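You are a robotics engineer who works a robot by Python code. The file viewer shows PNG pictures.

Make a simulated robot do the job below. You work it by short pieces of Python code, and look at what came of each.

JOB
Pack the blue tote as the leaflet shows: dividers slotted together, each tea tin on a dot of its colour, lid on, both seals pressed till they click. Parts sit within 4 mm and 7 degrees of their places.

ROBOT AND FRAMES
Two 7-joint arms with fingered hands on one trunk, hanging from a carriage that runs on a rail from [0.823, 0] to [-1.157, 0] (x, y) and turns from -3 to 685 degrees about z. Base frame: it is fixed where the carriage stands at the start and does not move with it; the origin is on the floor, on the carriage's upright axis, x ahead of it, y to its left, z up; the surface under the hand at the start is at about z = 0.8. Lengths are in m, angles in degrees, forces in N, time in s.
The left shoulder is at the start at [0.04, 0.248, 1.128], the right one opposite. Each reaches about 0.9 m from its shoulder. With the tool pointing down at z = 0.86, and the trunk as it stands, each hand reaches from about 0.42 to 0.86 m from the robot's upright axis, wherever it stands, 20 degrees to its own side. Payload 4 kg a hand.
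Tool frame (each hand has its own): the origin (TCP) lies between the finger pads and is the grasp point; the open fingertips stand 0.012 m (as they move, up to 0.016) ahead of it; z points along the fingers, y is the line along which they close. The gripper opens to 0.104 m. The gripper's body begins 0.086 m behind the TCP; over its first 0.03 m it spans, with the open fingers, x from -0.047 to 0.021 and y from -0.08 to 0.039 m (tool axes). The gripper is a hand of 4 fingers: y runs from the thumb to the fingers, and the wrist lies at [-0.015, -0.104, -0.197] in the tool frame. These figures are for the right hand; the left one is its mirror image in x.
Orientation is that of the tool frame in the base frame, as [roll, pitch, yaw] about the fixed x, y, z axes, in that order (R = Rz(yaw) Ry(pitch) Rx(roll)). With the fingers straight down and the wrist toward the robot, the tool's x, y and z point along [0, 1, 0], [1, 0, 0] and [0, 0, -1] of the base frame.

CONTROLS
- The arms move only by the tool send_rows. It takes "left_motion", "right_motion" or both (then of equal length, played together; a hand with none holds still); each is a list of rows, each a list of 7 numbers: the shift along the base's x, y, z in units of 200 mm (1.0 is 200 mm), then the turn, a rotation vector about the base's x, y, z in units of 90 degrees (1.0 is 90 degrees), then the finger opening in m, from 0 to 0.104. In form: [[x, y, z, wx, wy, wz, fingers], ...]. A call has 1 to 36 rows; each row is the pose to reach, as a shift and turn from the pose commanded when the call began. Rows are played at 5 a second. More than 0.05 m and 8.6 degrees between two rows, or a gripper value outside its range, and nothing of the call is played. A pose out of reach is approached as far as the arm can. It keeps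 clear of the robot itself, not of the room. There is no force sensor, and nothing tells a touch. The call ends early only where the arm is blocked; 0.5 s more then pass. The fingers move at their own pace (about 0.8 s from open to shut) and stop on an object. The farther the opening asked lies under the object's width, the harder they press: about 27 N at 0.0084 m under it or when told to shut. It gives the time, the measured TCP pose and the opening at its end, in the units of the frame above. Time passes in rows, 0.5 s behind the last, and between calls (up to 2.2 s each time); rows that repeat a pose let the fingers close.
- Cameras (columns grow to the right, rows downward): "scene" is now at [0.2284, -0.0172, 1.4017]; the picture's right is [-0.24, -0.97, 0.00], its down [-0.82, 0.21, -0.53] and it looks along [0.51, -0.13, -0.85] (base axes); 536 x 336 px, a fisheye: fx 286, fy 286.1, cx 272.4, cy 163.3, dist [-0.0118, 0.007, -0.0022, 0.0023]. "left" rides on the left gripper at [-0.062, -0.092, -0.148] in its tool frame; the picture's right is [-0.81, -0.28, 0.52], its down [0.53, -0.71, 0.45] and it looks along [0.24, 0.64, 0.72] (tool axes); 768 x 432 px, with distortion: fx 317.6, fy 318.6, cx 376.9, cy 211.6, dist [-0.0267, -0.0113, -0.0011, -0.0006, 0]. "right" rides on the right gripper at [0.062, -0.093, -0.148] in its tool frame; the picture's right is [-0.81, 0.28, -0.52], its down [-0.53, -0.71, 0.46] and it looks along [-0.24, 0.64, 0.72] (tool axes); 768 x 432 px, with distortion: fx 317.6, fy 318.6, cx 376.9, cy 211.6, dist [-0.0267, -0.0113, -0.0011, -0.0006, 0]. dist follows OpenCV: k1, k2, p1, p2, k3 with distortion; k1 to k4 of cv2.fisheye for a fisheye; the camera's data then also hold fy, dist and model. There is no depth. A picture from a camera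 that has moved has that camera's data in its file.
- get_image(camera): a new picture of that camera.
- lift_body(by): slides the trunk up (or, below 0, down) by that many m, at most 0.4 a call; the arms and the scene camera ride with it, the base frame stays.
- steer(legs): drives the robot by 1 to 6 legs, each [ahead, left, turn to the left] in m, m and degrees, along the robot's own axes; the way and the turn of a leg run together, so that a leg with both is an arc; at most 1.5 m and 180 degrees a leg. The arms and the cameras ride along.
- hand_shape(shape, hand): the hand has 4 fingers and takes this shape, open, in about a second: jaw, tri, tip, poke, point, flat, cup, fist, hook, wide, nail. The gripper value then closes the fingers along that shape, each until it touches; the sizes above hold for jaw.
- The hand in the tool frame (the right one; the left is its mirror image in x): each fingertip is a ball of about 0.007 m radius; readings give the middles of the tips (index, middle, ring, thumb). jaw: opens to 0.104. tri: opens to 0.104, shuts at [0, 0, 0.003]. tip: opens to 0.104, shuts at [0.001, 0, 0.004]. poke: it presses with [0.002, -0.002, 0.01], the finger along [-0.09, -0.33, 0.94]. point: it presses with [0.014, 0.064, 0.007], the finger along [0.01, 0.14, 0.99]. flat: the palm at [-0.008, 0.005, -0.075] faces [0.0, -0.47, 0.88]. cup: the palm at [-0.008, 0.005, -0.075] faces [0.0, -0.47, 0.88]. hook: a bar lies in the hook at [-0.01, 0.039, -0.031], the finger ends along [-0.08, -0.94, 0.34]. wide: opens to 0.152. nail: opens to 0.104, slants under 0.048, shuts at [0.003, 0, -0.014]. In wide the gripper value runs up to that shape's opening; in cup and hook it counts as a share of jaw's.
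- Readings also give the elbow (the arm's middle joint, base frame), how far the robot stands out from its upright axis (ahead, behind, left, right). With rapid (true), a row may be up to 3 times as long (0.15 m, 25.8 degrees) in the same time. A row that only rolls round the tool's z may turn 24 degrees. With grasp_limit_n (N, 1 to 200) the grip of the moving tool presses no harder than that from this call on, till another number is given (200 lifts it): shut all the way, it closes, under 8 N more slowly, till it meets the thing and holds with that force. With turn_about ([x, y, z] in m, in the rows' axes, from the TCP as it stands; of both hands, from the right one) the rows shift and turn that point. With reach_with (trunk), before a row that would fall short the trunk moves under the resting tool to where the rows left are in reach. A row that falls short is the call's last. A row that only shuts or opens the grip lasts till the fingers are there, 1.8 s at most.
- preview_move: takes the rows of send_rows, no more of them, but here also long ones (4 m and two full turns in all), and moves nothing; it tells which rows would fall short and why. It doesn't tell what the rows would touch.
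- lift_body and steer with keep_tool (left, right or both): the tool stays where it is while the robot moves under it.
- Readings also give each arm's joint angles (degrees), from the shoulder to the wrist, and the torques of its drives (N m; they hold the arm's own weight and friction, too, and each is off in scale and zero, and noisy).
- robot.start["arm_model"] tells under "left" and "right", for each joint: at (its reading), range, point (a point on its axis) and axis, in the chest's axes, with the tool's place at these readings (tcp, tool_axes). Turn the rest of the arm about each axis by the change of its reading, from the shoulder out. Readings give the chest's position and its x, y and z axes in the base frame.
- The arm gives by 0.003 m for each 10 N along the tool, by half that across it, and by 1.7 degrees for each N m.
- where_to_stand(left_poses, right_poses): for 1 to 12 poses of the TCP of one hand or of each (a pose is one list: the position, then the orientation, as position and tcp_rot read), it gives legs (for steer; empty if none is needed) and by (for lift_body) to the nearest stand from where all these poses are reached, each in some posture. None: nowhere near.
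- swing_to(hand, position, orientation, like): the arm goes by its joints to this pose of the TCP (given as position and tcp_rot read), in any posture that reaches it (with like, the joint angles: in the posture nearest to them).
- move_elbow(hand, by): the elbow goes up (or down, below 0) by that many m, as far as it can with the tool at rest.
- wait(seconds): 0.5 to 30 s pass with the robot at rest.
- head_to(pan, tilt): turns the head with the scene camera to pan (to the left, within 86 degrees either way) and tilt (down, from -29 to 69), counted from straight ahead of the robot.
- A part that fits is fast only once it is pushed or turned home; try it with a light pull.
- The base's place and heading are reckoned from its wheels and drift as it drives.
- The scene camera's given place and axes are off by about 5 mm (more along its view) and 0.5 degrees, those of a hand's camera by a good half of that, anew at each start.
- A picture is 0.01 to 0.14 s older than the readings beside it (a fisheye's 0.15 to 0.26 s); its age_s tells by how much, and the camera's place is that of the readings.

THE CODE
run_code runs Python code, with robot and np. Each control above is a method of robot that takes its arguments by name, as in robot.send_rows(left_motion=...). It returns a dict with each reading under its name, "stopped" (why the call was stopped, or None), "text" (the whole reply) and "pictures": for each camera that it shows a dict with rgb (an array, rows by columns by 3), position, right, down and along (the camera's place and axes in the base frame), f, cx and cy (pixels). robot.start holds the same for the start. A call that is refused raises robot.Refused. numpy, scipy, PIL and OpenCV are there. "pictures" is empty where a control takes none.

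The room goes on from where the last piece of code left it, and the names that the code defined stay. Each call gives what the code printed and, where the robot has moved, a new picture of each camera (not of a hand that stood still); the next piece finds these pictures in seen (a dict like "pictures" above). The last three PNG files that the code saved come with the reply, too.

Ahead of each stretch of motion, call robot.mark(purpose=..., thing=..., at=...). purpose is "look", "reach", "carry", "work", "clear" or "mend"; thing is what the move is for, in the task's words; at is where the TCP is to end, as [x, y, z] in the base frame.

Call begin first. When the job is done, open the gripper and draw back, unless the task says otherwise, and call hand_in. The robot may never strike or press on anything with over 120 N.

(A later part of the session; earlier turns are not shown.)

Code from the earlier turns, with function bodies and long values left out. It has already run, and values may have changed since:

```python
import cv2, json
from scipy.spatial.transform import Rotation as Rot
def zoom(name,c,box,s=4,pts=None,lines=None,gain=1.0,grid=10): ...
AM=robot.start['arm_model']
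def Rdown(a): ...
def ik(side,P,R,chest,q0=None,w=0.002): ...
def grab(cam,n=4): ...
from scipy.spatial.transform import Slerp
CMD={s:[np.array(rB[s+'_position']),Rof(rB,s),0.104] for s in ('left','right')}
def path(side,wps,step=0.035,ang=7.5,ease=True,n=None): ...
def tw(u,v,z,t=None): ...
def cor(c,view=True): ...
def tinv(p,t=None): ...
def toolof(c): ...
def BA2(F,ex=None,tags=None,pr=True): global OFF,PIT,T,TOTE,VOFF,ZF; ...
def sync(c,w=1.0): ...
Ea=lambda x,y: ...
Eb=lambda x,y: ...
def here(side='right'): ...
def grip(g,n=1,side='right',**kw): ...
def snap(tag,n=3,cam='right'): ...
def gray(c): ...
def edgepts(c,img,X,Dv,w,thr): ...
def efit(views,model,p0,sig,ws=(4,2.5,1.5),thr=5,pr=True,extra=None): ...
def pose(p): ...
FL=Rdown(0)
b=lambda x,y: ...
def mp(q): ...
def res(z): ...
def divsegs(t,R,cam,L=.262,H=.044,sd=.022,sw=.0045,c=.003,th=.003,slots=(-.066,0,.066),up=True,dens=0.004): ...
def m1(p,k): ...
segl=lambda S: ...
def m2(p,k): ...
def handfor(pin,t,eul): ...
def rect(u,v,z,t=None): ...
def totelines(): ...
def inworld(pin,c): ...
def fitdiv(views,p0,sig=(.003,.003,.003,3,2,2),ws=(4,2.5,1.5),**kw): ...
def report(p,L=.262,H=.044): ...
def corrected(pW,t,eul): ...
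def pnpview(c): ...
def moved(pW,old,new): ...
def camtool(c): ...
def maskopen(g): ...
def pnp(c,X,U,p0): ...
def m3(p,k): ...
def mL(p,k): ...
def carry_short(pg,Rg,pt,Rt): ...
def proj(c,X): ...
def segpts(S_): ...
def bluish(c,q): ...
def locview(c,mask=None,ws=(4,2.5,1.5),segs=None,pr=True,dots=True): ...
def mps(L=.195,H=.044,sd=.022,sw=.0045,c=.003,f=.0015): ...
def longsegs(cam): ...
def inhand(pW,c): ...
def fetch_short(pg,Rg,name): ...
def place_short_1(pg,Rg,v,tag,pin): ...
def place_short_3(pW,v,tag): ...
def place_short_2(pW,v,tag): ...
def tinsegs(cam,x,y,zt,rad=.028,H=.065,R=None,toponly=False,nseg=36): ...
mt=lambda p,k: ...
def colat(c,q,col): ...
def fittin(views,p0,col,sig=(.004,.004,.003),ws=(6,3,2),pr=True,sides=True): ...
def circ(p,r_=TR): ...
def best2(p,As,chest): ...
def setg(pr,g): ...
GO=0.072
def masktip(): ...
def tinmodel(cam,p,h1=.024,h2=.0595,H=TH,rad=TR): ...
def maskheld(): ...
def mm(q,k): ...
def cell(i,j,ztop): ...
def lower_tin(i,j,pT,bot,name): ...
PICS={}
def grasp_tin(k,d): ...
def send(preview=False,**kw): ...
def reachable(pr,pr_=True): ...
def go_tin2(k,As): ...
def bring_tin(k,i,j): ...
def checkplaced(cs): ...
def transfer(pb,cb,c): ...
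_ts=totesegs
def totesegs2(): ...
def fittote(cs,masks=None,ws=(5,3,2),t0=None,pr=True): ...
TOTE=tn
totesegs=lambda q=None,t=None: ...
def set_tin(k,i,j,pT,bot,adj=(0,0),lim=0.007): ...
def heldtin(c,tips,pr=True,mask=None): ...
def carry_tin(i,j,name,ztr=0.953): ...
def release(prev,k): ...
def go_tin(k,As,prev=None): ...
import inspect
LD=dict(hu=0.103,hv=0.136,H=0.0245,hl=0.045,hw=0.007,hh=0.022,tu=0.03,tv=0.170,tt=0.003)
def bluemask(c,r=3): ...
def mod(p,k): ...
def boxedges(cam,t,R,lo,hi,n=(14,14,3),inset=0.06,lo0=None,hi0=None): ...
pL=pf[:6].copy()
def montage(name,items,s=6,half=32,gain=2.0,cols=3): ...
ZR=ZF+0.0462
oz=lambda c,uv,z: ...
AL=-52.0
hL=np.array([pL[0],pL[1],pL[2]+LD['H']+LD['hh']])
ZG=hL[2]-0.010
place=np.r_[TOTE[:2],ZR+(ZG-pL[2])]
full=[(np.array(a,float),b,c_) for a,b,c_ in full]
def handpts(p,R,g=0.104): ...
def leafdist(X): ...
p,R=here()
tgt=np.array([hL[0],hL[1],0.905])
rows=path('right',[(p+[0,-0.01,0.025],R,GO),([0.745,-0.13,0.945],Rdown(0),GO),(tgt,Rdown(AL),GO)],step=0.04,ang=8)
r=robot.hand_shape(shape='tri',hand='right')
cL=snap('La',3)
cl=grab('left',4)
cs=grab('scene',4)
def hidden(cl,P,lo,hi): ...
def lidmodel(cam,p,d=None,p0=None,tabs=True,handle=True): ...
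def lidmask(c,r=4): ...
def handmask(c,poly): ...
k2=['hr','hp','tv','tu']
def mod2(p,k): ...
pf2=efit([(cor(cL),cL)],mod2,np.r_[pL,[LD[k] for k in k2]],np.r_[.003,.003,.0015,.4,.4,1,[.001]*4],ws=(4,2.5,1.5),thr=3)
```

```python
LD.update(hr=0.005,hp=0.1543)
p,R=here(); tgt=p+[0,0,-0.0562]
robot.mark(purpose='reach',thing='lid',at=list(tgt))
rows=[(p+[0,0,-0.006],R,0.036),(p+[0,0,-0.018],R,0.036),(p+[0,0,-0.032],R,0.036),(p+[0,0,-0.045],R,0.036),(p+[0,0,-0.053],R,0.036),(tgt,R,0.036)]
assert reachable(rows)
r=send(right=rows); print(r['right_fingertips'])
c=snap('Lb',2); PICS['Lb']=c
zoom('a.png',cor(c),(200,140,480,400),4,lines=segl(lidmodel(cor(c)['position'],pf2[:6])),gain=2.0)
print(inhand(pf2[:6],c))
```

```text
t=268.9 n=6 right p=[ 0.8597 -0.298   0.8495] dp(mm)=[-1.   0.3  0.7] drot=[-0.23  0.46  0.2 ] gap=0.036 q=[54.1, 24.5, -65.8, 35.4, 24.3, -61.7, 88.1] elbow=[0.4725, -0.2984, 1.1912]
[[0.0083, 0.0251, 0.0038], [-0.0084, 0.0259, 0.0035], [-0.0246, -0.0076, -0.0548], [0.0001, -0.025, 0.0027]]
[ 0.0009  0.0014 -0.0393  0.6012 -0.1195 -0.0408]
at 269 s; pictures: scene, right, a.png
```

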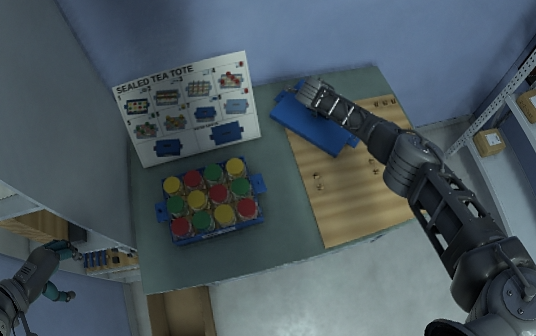

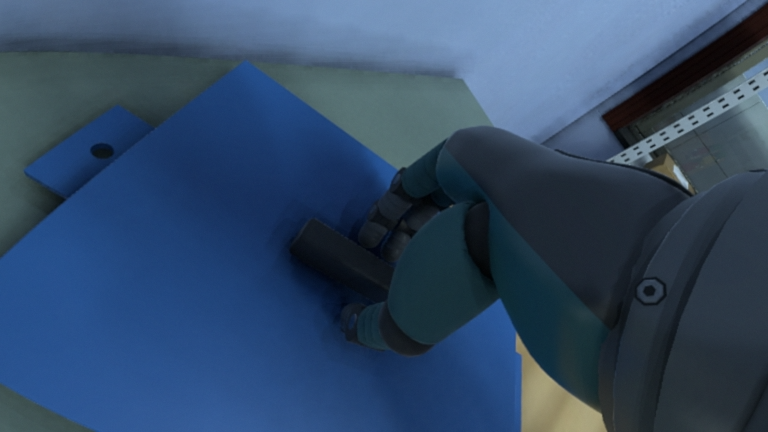

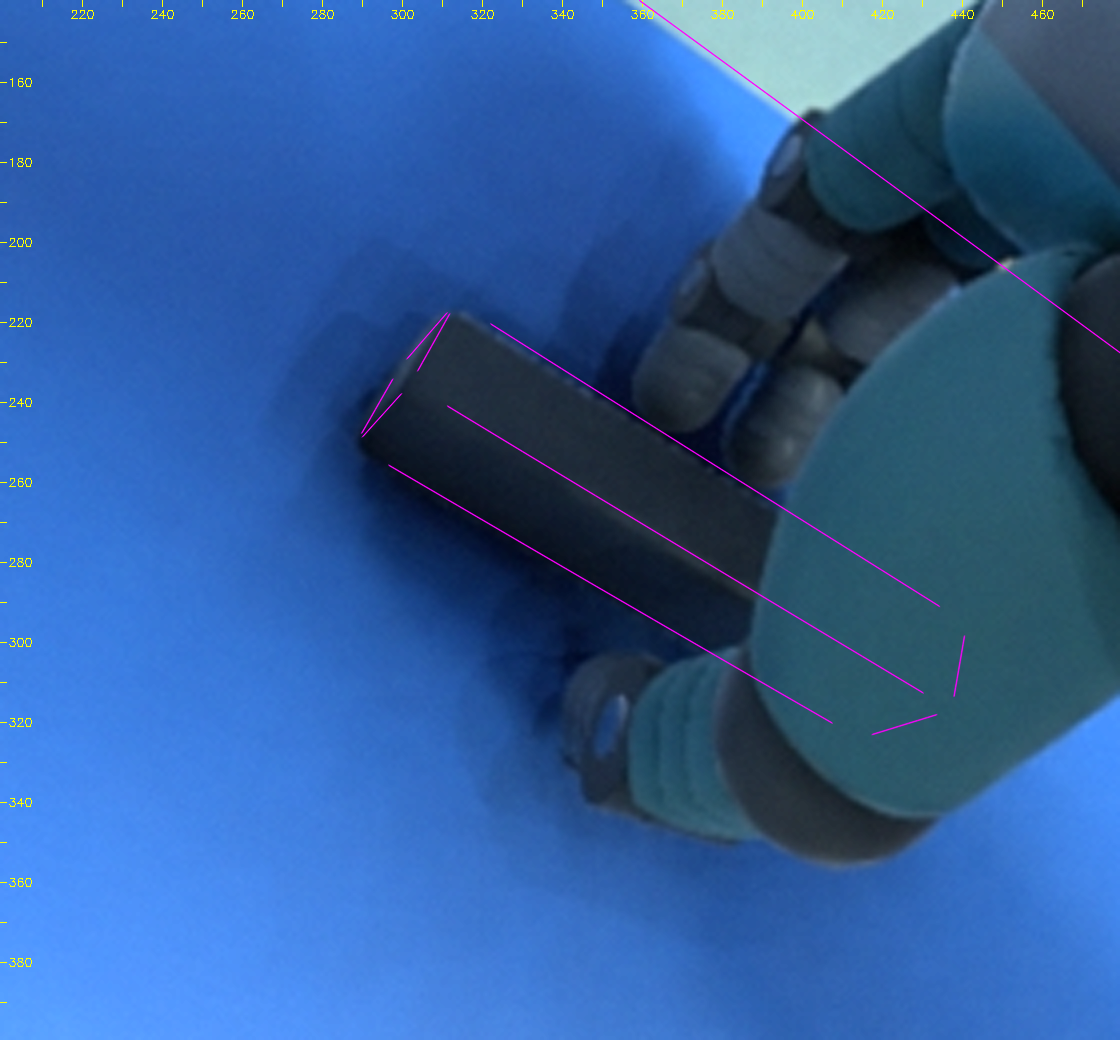

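```python
r=grip(0.0,grasp_limit_n=22); print(r['right_finger_gap'],r['right_fingertips'])
assert 0.008<r['right_finger_gap']<0.018
p,R=here()
robot.mark(purpose='carry',thing='lid',at=list(place))
r=send(right=[(p+[0,0,0.005],R,0),(p+[-0.001,0,0.018],R,0),(p+[-0.004,-0.001,0.035],R,0),(p+[-0.008,-0.002,0.045],R,0)]); print(r['right_fingertips'])
c=snap('Lc',3); PICS['Lc']=c
MLID=handmask(c,[(345,225),(385,165),(450,120),(768,100),(768,432),(600,432),(505,312),(440,358),(385,358),(345,340),(335,290),(345,262)])
c['mask']=lidmask(c)|MLID
p0=moved(pf2[:6],(p,R),here())
pc=efit([(cor(c),c)],lambda q,k:lidmodel(cor(c)['position'],q,None,p0),p0,[.003,.003,.003,3,3,4],ws=(10,6,4,2.5,1.5),thr=3)
pinL=inhand(pc,c); print('in hand',pinL)
zoom('a.png',cor(c),(0,30,560,432),2,lines=segl(lidmodel(cor(c)['position'],pc)),gain=1.6)
```

```text
t=270.4 n=1 right p=[ 0.8597 -0.298   0.8493] dp(mm)=[-1.   0.3  0.5] drot=[-0.23  0.46  0.2 ] gap=0.0122 q=[54.1, 24.5, -65.8, 35.3, 24.3, -61.6, 88.1] elbow=[0.4725, -0.2984, 1.1912]
0.0122 [[0.0077, 0.0113, 0.0045], [-0.0094, 0.0122, 0.0048], [-0.0253, -0.0069, -0.0575], [-0.0005, -0.0144, 0.0022]]
t=272.3 n=4 right p=[ 0.853  -0.2994  0.8936] dp(mm)=[ 0.3  0.9 -0.2] drot=[-0.21  0.6   0.2 ] gap=0.0096 q=[54.4, 32.7, -66.3, 51.1, 26.3, -70.3, 89.7] elbow=[0.4669, -0.3467, 1.2019]
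[[0.0099, 0.0107, 0.0038], [-0.0098, 0.0112, 0.0041], [-0.0254, -0.0043, -0.065], [0.0002, -0.0138, 0.0035]]
fit n [120] of [247] med res px 0.16 
 p [  0.8518  -0.299    0.8524   0.2867   0.431  -51.7792] 
 sd [0.0001 0.0001 0.0001 0.0521 0.099  0.078 ]
in hand [-0.0014  0.0017 -0.0411  0.9367  0.1901  0.2163]
at 272 s; pictures: scene, right, a.png
```

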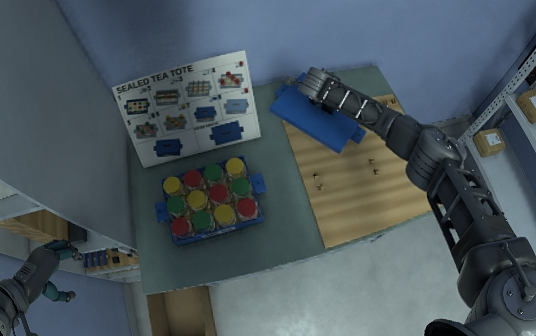

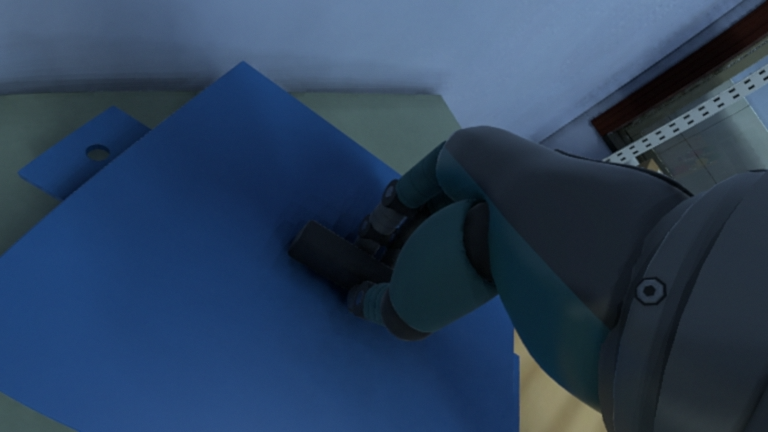

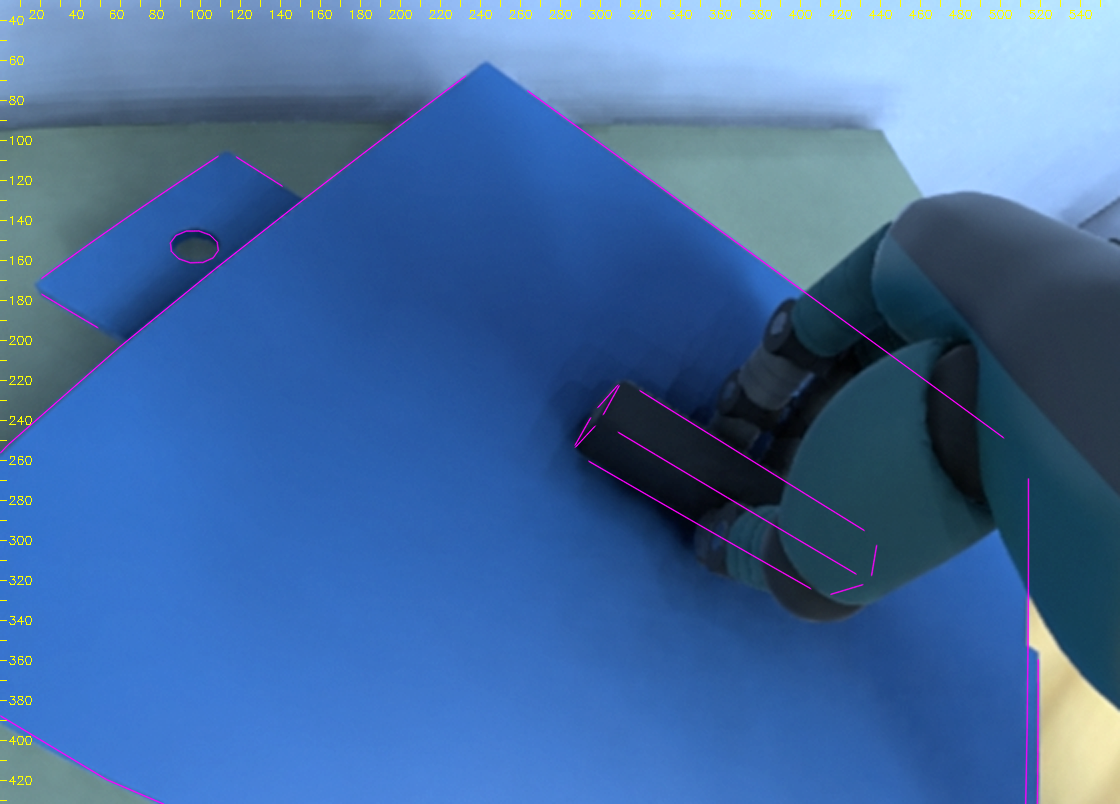

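```python
ph,Rh=handfor(pinL,np.r_[TOTE[:2],0.884],[0,0,TOTE[2]]); print(ph,Rot.from_matrix(Rh).as_euler('xyz',degrees=True))
p,R=here()
def Ri(f): return Slerp([0,1],Rot.from_matrix([R,Rh]))(f).as_matrix()
rows=path('right',[([0.80,-0.292,0.93],Ri(.25),0),([0.725,-0.24,0.945],Ri(.65),0),([0.668,-0.11,0.948],Ri(.95),0),([0.651,0.04,0.943],Rh,0),(ph+[0,-0.012,0.008],Rh,0,0.025),(ph,Rh,0,0.012)],step=0.035,ang=6)
def lidpts(p_,R_):
    M=R_@FL.T; ti,Ri_=pose(pinL); t=p_+M@ti; RR=M@Ri_
    us=np.linspace(-.103,.103,8); vs=np.linspace(-.136,.136,10)
    loc=np.array([[u,s*.136,0] for u in us for s in(-1,1)]+[[s*.103,v,0] for v in vs for s in(-1,1)]+[[e*.03,s*.17,0] for e in(-1,1) for s in(-1,1)])
    return t+loc@RR.T
print(len(rows),[(round(float(leafdist(lidpts(a,b))),3),round(float(lidpts(a,b)[:,2].min()),3),round(float(lidpts(a,b)[:,1].max()),2)) for a,b,g in rows])
assert reachable(rows)
assert min(leafdist(lidpts(a,b)) for a,b,g in rows)>0.035
r=send(right=rows); print(r['right_fingertips'])
c=snap('Ld',4); PICS['Ld']=c; c['mask']=lidmask(c)|MLID
p0=inworld(pinL,c); print(p0)
pd_=efit([(cor(c),c)],lambda q,k:lidmodel(cor(c)['position'],q,None,p0),p0,[.002,.002,.002,1,1,1],ws=(5,3,2,1.5),thr=3)
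print('in hand',inhand(pd_,c)); print('rel tote',tinv(pd_[:3]),pd_[5]-TOTE[2])
zoom('a.png',cor(c),(0,30,560,432),2,lines=segl(lidmodel(cor(c)['position'],pd_)),gain=1.6)
cl2=grab('left',4); cl2['tag']='Ldleft'; cs2=grab('scene',4); cs2['tag']='Ldscene'
zoom('b.png',cor(cs2),(140,135,290,260),7,gain=1.8)
zoom('c.png',cor(cl2),(390,30,630,260),5,gain=1.3)
```

```text
[0.6496 0.1171 0.9251] [179.8064   0.936   92.729 ]
20 [(0.045, 0.861, -0.13), (0.042, 0.878, -0.12), (0.051, 0.888, -0.12), (0.038, 0.894, -0.11), (0.042, 0.898, -0.1), (0.038, 0.901, -0.08), (0.042, 0.903, -0.06), (0.028, 0.905, -0.03), (0.051, 0.906, -0.0), (0.072, 0.906, 0.03), (0.088, 0.907, 0.06), (0.093, 0.906, 0.1), (0.097, 0.906, 0.13), (0.098, 0.904, 0.17), (0.098, 0.903, 0.2), (0.096, 0.901, 0.23), (0.096, 0.897, 0.25), (0.094, 0.893, 0.27), (0.092, 0.888, 0.29), (0.091, 0.884, 0.29)]
Traceback (most recent call last):
  File "code102", line 12, in <module>
    assert min(leafdist(lidpts(a,b)) for a,b,g in rows)>0.035
           ^^^^^^^^^^^^^^^^^^^^^^^^^^^^^^^^^^^^^^^^^^^^^^^^^^
AssertionError
at 272 s; pictures: scene
```

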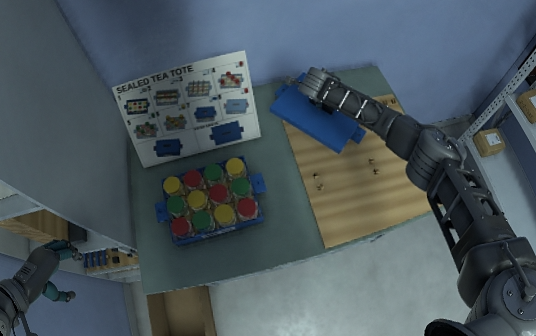

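```python
rows=path('right',[([0.79,-0.298,0.93],Ri(.25),0),([0.71,-0.25,0.945],Ri(.65),0),([0.66,-0.11,0.948],Ri(.95),0),([0.65,0.04,0.943],Rh,0),(ph+[0,-0.012,0.008],Rh,0,0.025),(ph,Rh,0,0.012)],step=0.035,ang=6)
print(len(rows),[round(float(leafdist(lidpts(a,b))),3) for a,b,g in rows])
assert reachable(rows)
assert min(leafdist(lidpts(a,b)) for a,b,g in rows)>0.035
r=send(right=rows); print(r['right_fingertips'])
c=snap('Ld',4); PICS['Ld']=c; c['mask']=lidmask(c)|MLID
p0=inworld(pinL,c); print(p0)
pd_=efit([(cor(c),c)],lambda q,k:lidmodel(cor(c)['position'],q,None,p0),p0,[.002,.002,.002,1,1,1],ws=(5,3,2,1.5),thr=3)
print('in hand',inhand(pd_,c)); print('rel tote',tinv(pd_[:3]),pd_[5]-TOTE[2])
zoom('a.png',cor(c),(0,30,560,432),2,lines=segl(lidmodel(cor(c)['position'],pd_)),gain=1.6)
cl2=grab('left',4); cl2['tag']='Ldleft'; cs2=grab('scene',4); cs2['tag']='Ldscene'
zoom('b.png',cor(cs2),(140,135,290,260),7,gain=1.8)
zoom('c.png',cor(cl2),(390,30,630,260),5,gain=1.3)
```

```text
20 [0.046, 0.048, 0.057, 0.052, 0.053, 0.057, 0.054, 0.044, 0.062, 0.081, 0.096, 0.099, 0.1, 0.101, 0.099, 0.097, 0.096, 0.094, 0.092, 0.091]
t=276.8 n=20 right p=[0.6516 0.1179 0.925 ] dp(mm)=[ 2.   0.8 -0.1] drot=[-0.47  0.17 -0.23] gap=0.0099 q=[50.4, 12.9, -79.1, 85.1, 15.0, -80.9, 80.0] elbow=[0.4587, -0.2366, 1.1572]
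[[0.0091, 0.0101, 0.0035], [-0.0097, 0.0111, 0.0039], [-0.0249, -0.0036, -0.0657], [-0.001, -0.0143, 0.0019]]
[ 0.6499  0.1169  0.8846 -0.492   0.2372  2.6801]
fit n [113] of [247] med res px 0.24 
 p [ 0.6498  0.1165  0.8847 -0.1782  1.35    5.4631] 
 sd [0.0002 0.0001 0.0001 0.059  0.1037 0.0759]
in hand [-0.0015  0.0013 -0.041   1.247   1.2332  3.026 ]
rel tote [ 0.0014 -0.0017  0.8847] 2.517747188703298
at 277 s; pictures: scene, right, a.png, b.png, c.png
```

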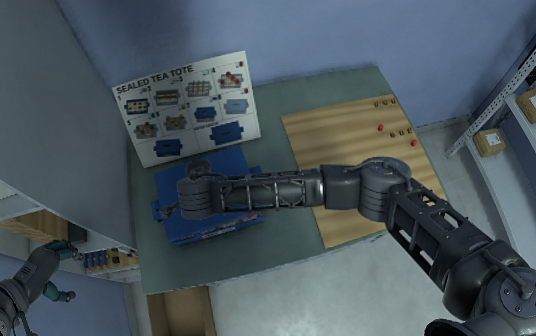

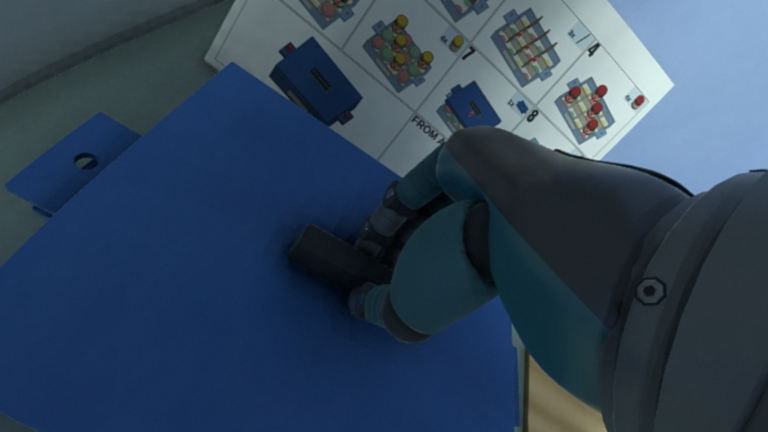

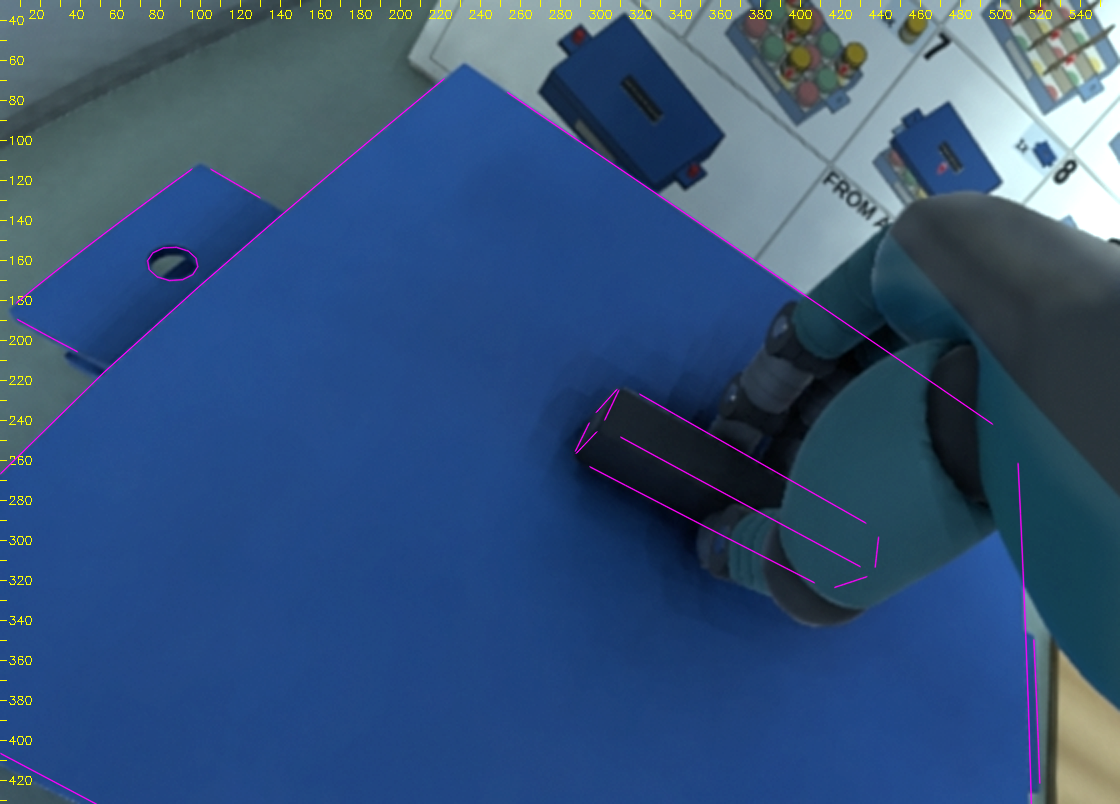

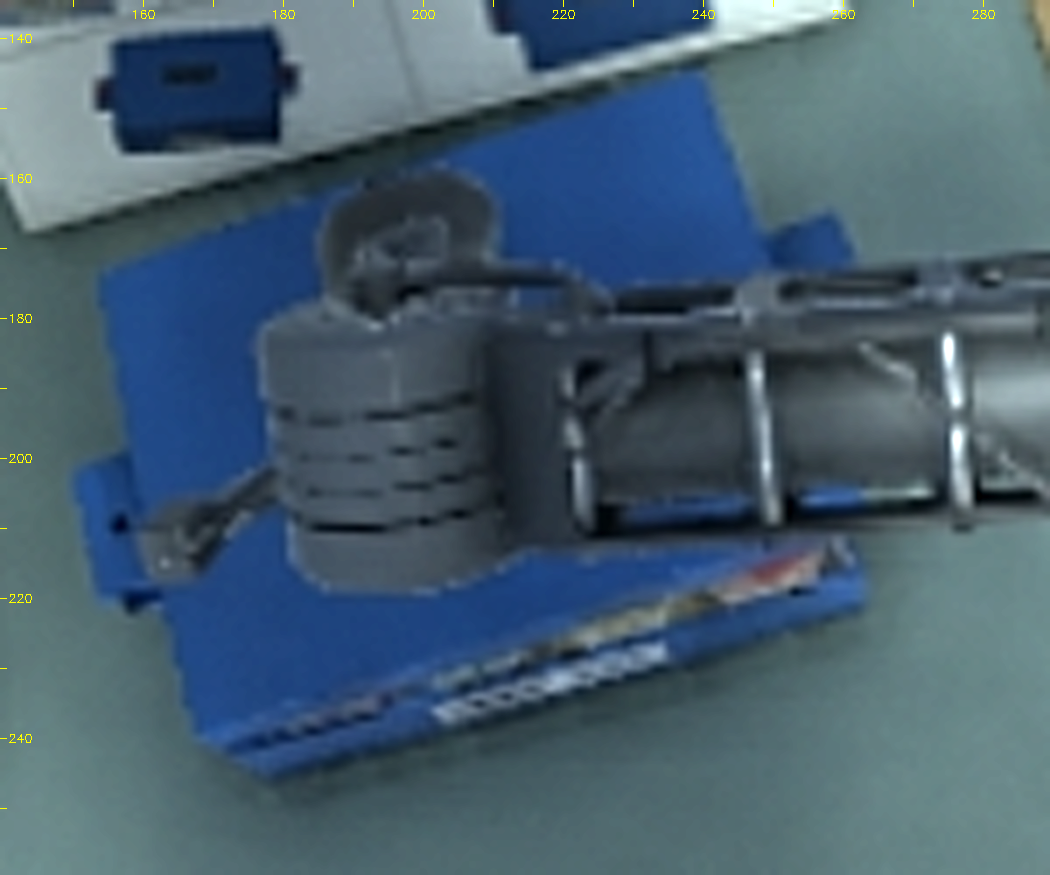

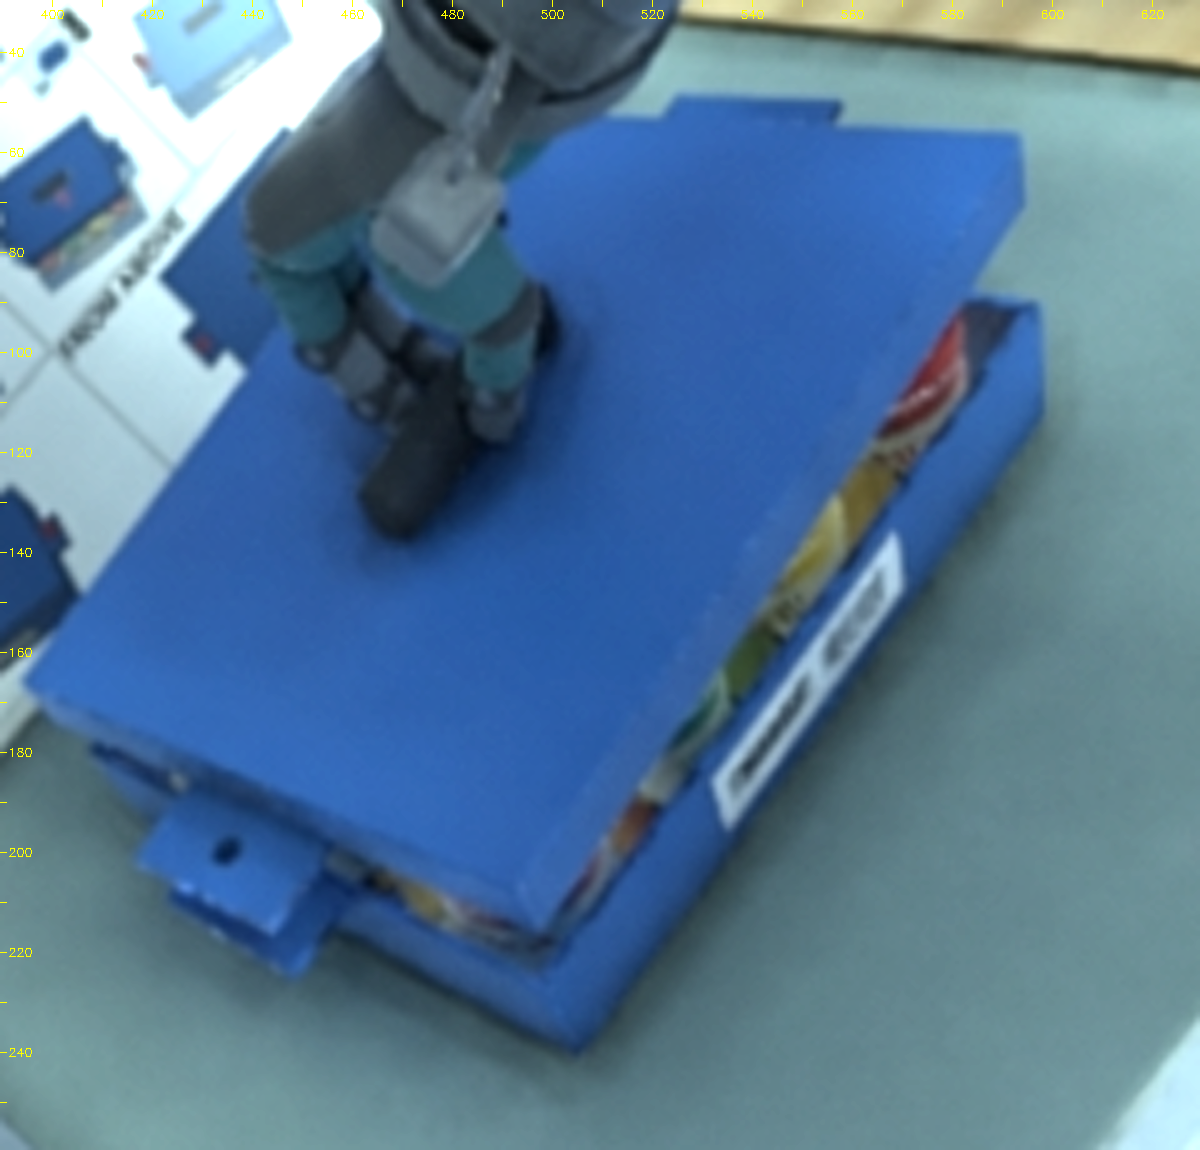

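```python
def fitlid(c,p0,pr=False,ws=(5,3,2,1.5)):
    c['mask']=lidmask(c)|MLID
    return efit([(cor(c),c)],lambda q,k:lidmodel(cor(c)['position'],q,None,p0),p0,[.002,.002,.002,1,1,1.5],ws=ws,thr=3,pr=pr)
c2=snap('Ld2',3); print(inhand(fitlid(c2,pd_),c2))
ZT=0.8009
def totemodel(cam,t=None,lidp=None,tins=True):
    t=TOTE if t is None else t; t0=np.r_[TOTE[:2],0]; R0=Rot.from_euler('z',TOTE[2],degrees=True).as_matrix(); cl_=R0.T@(cam-t0)
    L=[]
    for a,b,n in boxedges(cl_,np.zeros(3),np.eye(3),[-.103,-.136,ZT],[.103,.136,ZR],n=(10,12,3),inset=0.03):
        q=np.linspace(a,b,n+1); L+=[(q[i],q[i+1],2) for i in range(n)]
    for s in(-1,1):
        f=lambda u,v:np.array([u,s*v,ZR]); us=np.linspace(-.027,.027,7); vs=np.linspace(.139,.167,5)
        L+=[(f(us[i],.170),f(us[i+1],.170),2) for i in range(6)]
        for e in(-1,1): L+=[(f(e*.03,vs[i]),f(e*.03,vs[i+1]),2) for i in range(4)]
    out=[]
    for a,b,n in L:
        m=(a+b)/2
        if abs(abs(m[1])-.136)<1e-6 and abs(m[0])<.035 and m[2]>ZR-.001: continue
        hid=False
        for P in (a,b):
            if tins and hidden(cl_,P,[-.094,-.127,ZT],[.094,.127,.873]): hid=True
            for s in(-1,1):
                if P[2]<ZR-.001 and hidden(cl_,P,[-.032,min(s*.136,s*.172),ZR-.005],[.032,max(s*.136,s*.172),ZR]): hid=True
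            if lidp is not None:
                tl,Rl=pose(lidp); Pl=Rl.T@(t0+R0@P-tl); cl2_=Rl.T@(cam-tl)
                if hidden(cl2_,Pl,[-.105,-.138,-.001],[.105,.138,.027]) or hidden(cl2_,Pl,[-.032,-.1725,-.001],[.032,.1725,.004]): hid=True
        if not hid: out.append((tw(a[0],a[1],a[2],t),tw(b[0],b[1],b[2],t),n))
    return out
def xform(S,cam,v):
    """move segments as if the camera were off by v (shift, small turn about the camera)"""
    M=Rot.from_rotvec(np.radians(v[3:6])).as_matrix(); o=cam
    return [(o+M@(a-o)+v[:3],o+M@(b-o)+v[:3],n) for a,b,n in S]
def polymask(c,polys):
    m=np.zeros(np.asarray(c['rgb']).shape[:2],bool)
    for p_ in polys: m|=handmask(c,p_)
    return m
def jointfit(cs,p0,ws=(3,2,1.5),pr=True,sv={'right':(.001,.12),'left':(.002,.2),'scene':(.002,.2)}):
    V=[(cor(c),c) for c in cs]; TM=[totemodel(v[0]['position'],lidp=p0) for v in V]
    def model(p,k):
        cam=V[k][0]['position']; return xform(lidmodel(cam,p[:6],None,p0,handle=V[k][1]['name']=='right')+TM[k],cam,p[6+6*k:12+6*k])
    sg=np.r_[.003,.003,.003,1,1,1.5]
    for c in cs: s=sv[c['name']]; sg=np.r_[sg,[s[0]]*3,[s[1]]*3]
    p=efit(V,model,np.r_[p0,np.zeros(6*len(cs))],sg,ws=ws,thr=3,pr=pr)
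    t,R=pose(p); print('lid rel tote mm',np.round(tinv(p[:3])*1000-[0,0,ZR*1000],1),'tilt',np.round(p[3:5],2),'yaw',round(p[5]-TOTE[2],2),'holes',[np.round(tinv(t+R@[0,s*.1543,0])*1000-[0,s*154.3,ZR*1000],1) for s in(1,-1)])
    return p,model
ARML=[(430,0),(530,0),(530,45),(505,62),(505,100),(497,122),(475,140),(455,135),(440,90),(434,65)]
cl2['mask']=lidmask(cl2,3)|polymask(cl2,[ARML,[(395,130),(450,50),(470,20),(380,20),(380,130)]])
cs2['mask']=lidmask(cs2,3)|polymask(cs2,[[(158,205),(176,196),(175,178),(184,157),(212,157),(215,172),(400,160),(400,215),(212,216),(205,222),(180,220),(160,221)],[(140,100),(270,100),(270,138),(140,167)]])
c=PICS['Ld']
pj,mj=jointfit([c,cl2,cs2],pd_)
zoom('a.png',cor(c),(0,80,200,260),5,lines=segl(mj(pj,0)),gain=2)
zoom('b.png',cor(cs2),(140,135,290,260),7,lines=segl(mj(pj,2)),gain=1.8)
zoom('c.png',cor(cl2),(390,30,630,260),5,lines=segl(mj(pj,1)),gain=1.3)
```

```text
[-0.0025  0.0013 -0.041   1.1947  0.7445  2.7386]
fit n [112, 297, 207] of [247, 378, 328] med res px 0.23 
 p [ 0.6473  0.1179  0.8841 -0.0817  0.8914  5.3281  0.0016 -0.0009  0.0005 -0.1239 -0.0223 -0.115   0.002  -0.0007  0.0006 -0.0327  0.0367  0.0164 -0.001
 -0.0002 -0.0019 -0.0764 -0.2802  0.1096] 
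 sd [0.0004 0.0003 0.0009 0.164  0.1295 0.122  0.0006 0.0007 0.0009 0.1686 0.1116 0.1404 0.0012 0.0013 0.0012 0.1352 0.1341 0.0968 0.0023 0.0017 0.0018 0.1214
 0.1785 0.1274]
lid rel tote mm [-1.  -0.1 33. ] tilt [-0.08  0.89] yaw 2.38 holes [array([-7.4, -0.2, 32.8]), array([ 5.4,  0.1, 33.3])]
at 277 s; pictures: a.png, b.png, c.png
```

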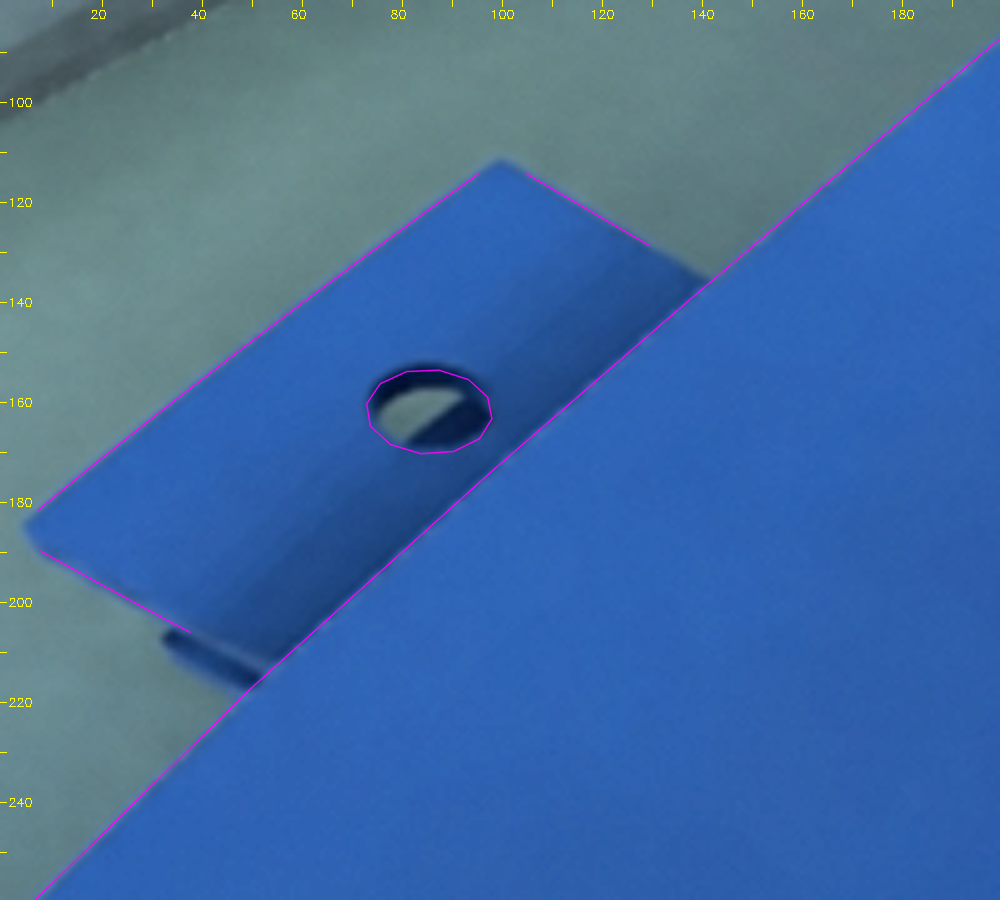

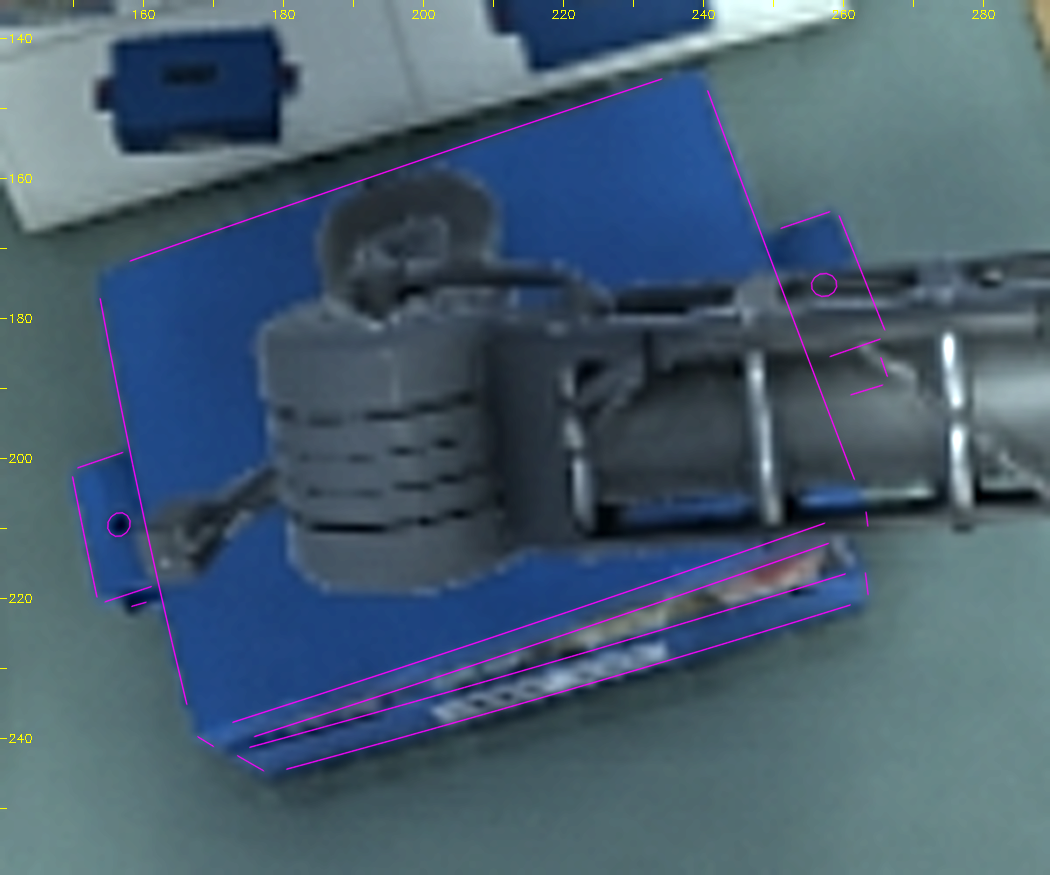

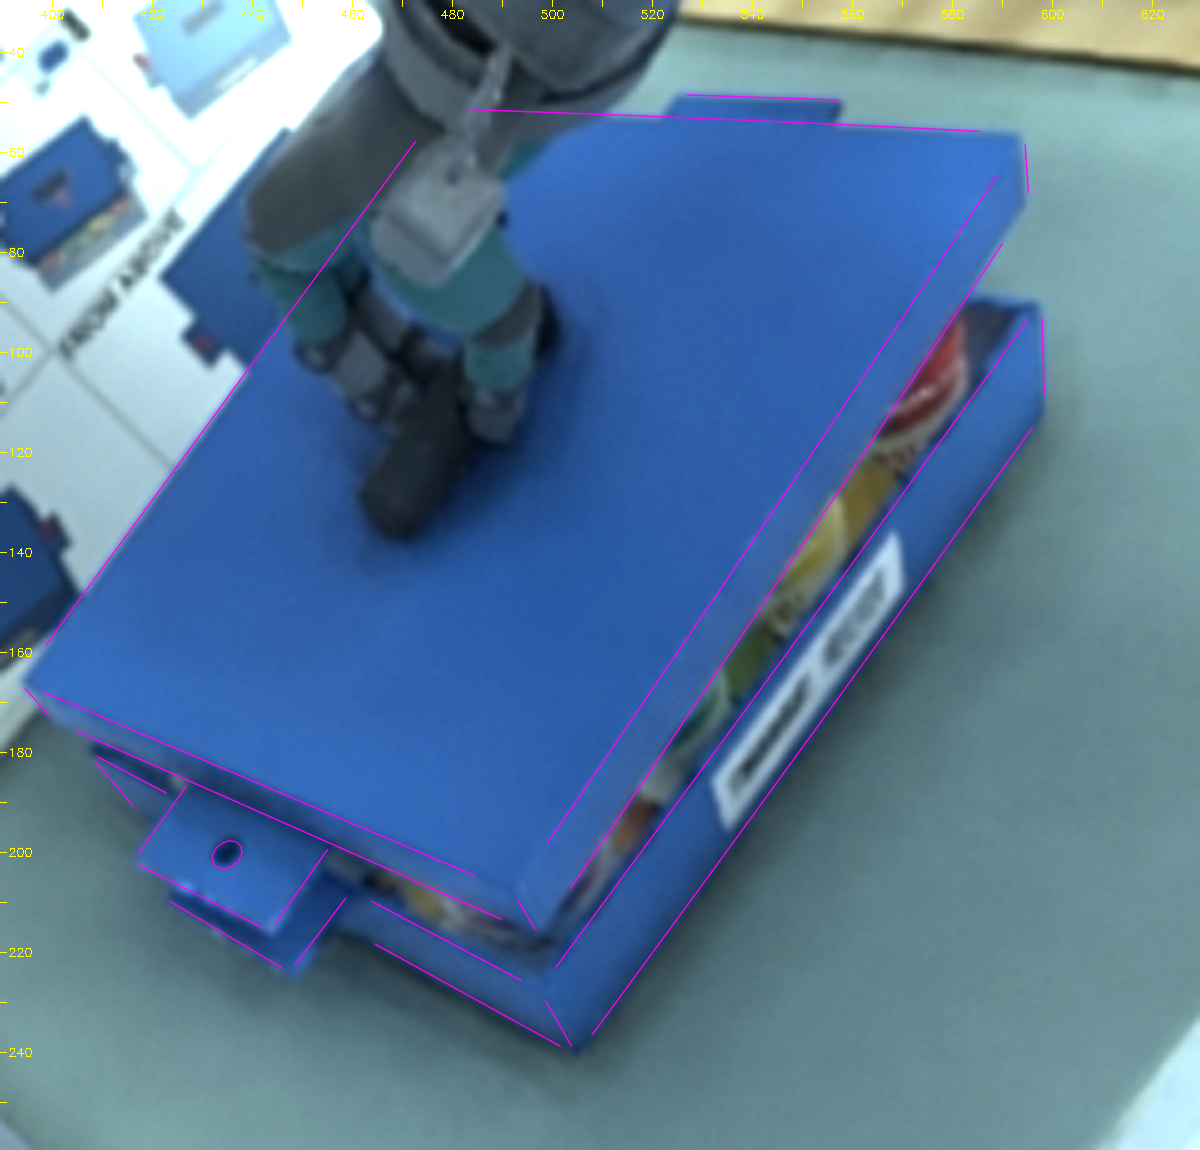

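```python
SCM=[[(158,205),(176,196),(175,178),(184,157),(212,157),(215,172),(400,160),(400,215),(212,216),(205,222),(180,220),(160,221)],[(140,100),(270,100),(270,138),(140,167)]]
def measure(tag,p0,dzl=0):
    c=snap(tag,3); PICS[tag]=c; p1=fitlid(c,p0); print('in hand',inhand(p1,c),'\nright only: rel',np.round(tinv(p1[:3])*1000-[0,0,ZR*1000],1),np.round(p1[3:5],2),round(p1[5]-TOTE[2],2))
    l=grab('left',4); l['tag']=tag+'l'; s=grab('scene',4); s['tag']=tag+'s'
    l['mask']=lidmask(l,3)|polymask(l,[[(x,y+dzl*(y>50)) for x,y in ARML],[(395,130),(450,50),(470,20),(380,20),(380,130)]]); s['mask']=lidmask(s,3)|polymask(s,SCM)
    pj,mj=jointfit([c,l,s],p1,pr=False); print('view offs',np.round(pj[6:].reshape(-1,6)*[1000,1000,1000,1,1,1],2))
    zoom('a.png',cor(c),(0,80,200,260),5,lines=segl(mj(pj,0)),gain=2)
    zoom('c.png',cor(l),(390,30,630,260),5,lines=segl(mj(pj,1)),gain=1.3)
    return p1,pj,(c,l,s)
p1,pj,vs=measure('Le',pd_)
print(robot.get_image(camera='right')['text'][:400])
```

```text
in hand [-0.0025  0.0013 -0.041   1.2131  0.75    2.7406] 
right only: rel [ 0.4 -1.7 33.7] [-0.21  0.86] 2.24
lid rel tote mm [ 0.  -0.4 31.8] tilt [-0.18  0.86] yaw 2.27 holes [array([-6.1, -0.5, 31.4]), array([ 6.1, -0.3, 32.3])]
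view offs [[  0.42  -1.05   1.73  -0.04  -0.02  -0.02]
 [  0.53  -1.18   0.83  -0.02  -0.05   0.1 ]
 [-62.9    0.48 -25.95  -0.03  -4.73  -0.14]]
taken
at 277 s; pictures: a.png, c.png
```

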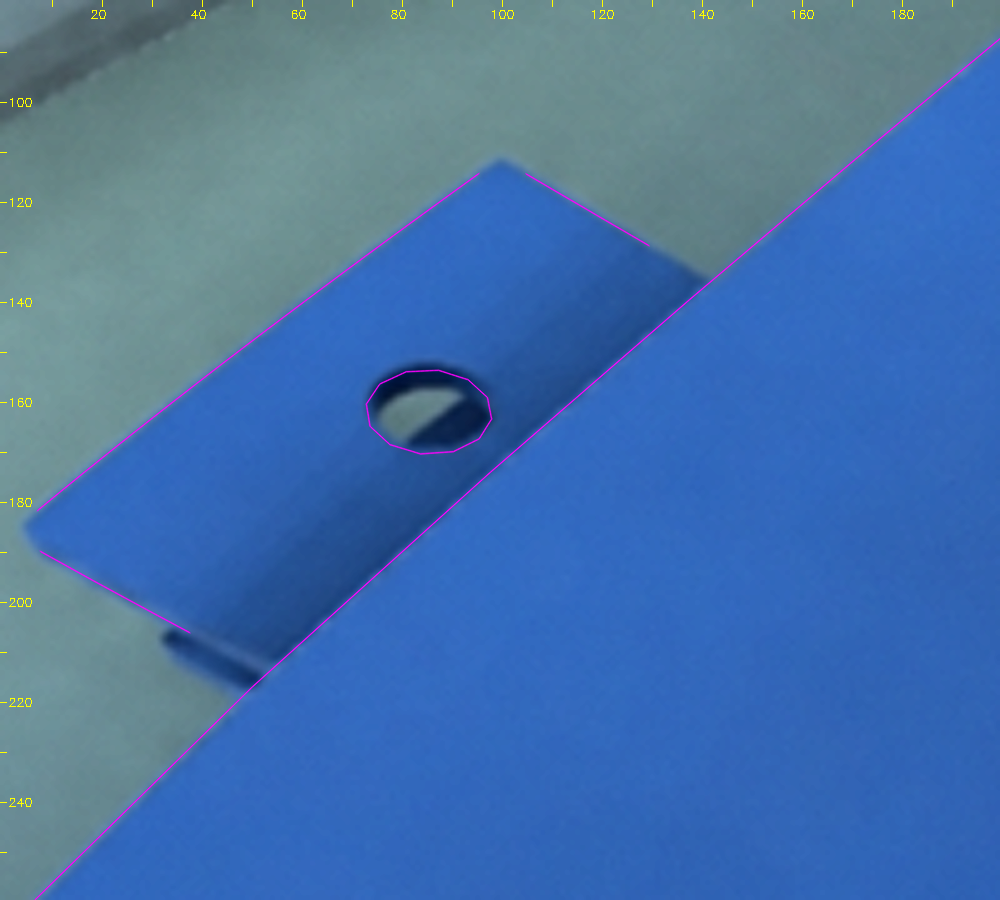

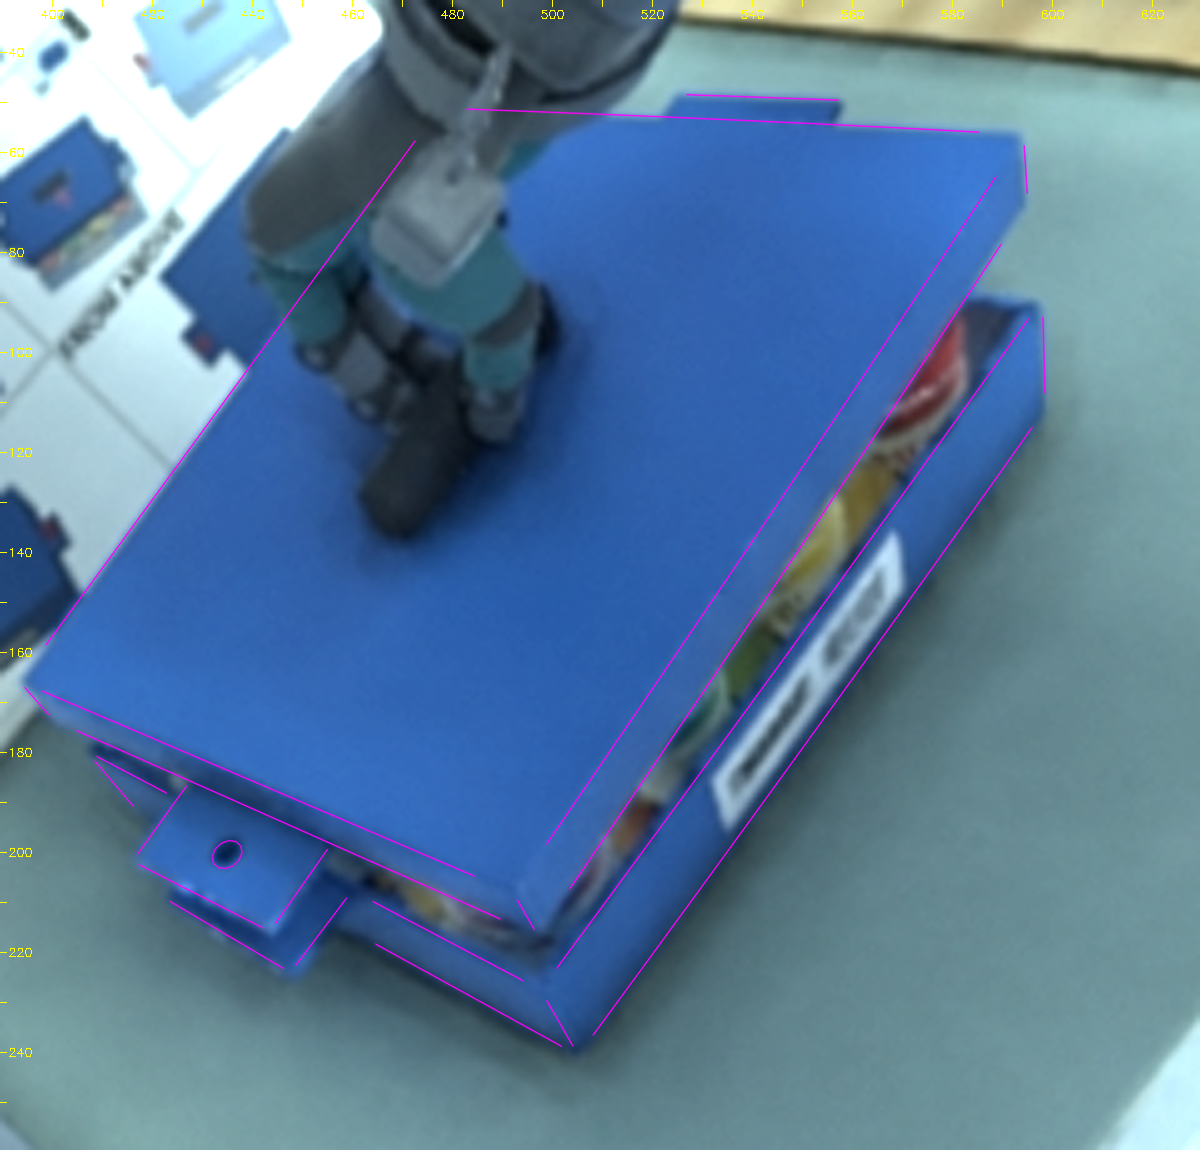

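```python
src=inspect.getsource(efit).replace("def efit(","def efitq(").replace("return np.concatenate(r+[z])","rr=np.concatenate(r); rr=np.sign(rr)*np.sqrt(2*(np.sqrt(1+rr**2)-1) if w>2 else np.log1p(rr**2)); return np.r_[rr,z]").replace(",loss='soft_l1' if w>2 else 'cauchy'","")
exec(src)
exec(inspect.getsource(jointfit).replace("p=efit(","p=efitq("))
pj,mj=jointfit(list(vs),p1,pr=False); print(np.round(pj[6:].reshape(-1,6)*[1000,1000,1000,1,1,1],2))
pW=(pj[:6]+p1)/2
old=here()
pn,Rn=corrected(pW,np.r_[TOTE[:2],ZR+0.0245],[0,0,TOTE[2]]); print(pn-old[0])
robot.mark(purpose='carry',thing='lid',at=list(pn-[0,0,0.0245]))
r=send(right=path('right',[(pn,Rn,0)],n=3))
p1,pj,vs=measure('Lf',moved(p1,old,here()),dzl=4)
```

```text
lid rel tote mm [-0.8 -0.1 32.8] tilt [-0.11  0.88] yaw 2.34 holes [array([-7.1, -0.3, 32.5]), array([ 5.5, -0. , 33.1])]
[[ 1.18 -1.06  0.75 -0.09 -0.05 -0.08]
 [ 1.52 -0.91  0.6  -0.03 -0.    0.05]
 [-0.4  -0.24 -0.99 -0.09 -0.21  0.14]]
[-0.0005  0.0007 -0.0087]
t=277.6 n=3 right p=[0.65   0.1191 0.9155] dp(mm)=[ 0.9  1.3 -0.9] drot=[-0.36  0.15  0.27] gap=0.0099 q=[49.4, 12.1, -79.5, 83.8, 12.7, -80.9, 82.4] elbow=[0.453, -0.2314, 1.1527]
in hand [-0.0026  0.0013 -0.0409  1.4152  0.8318  2.646 ] 
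right only: rel [ 0.   0.1 24.6] [0.3  0.02] 0.36
lid rel tote mm [-1.1  0.8 23.8] tilt [0.3  0.04] yaw 0.59 holes [array([-2.7,  0.8, 24.6]), array([ 0.5,  0.8, 23. ])]
view offs [[ 1.35 -0.34  0.72 -0.   -0.04 -0.18]
 [ 1.72 -0.41  0.03  0.01 -0.    0.  ]
 [-0.78  0.07 -0.28 -0.2  -0.26  0.37]]
at 278 s; pictures: scene, right, a.png, c.png
```

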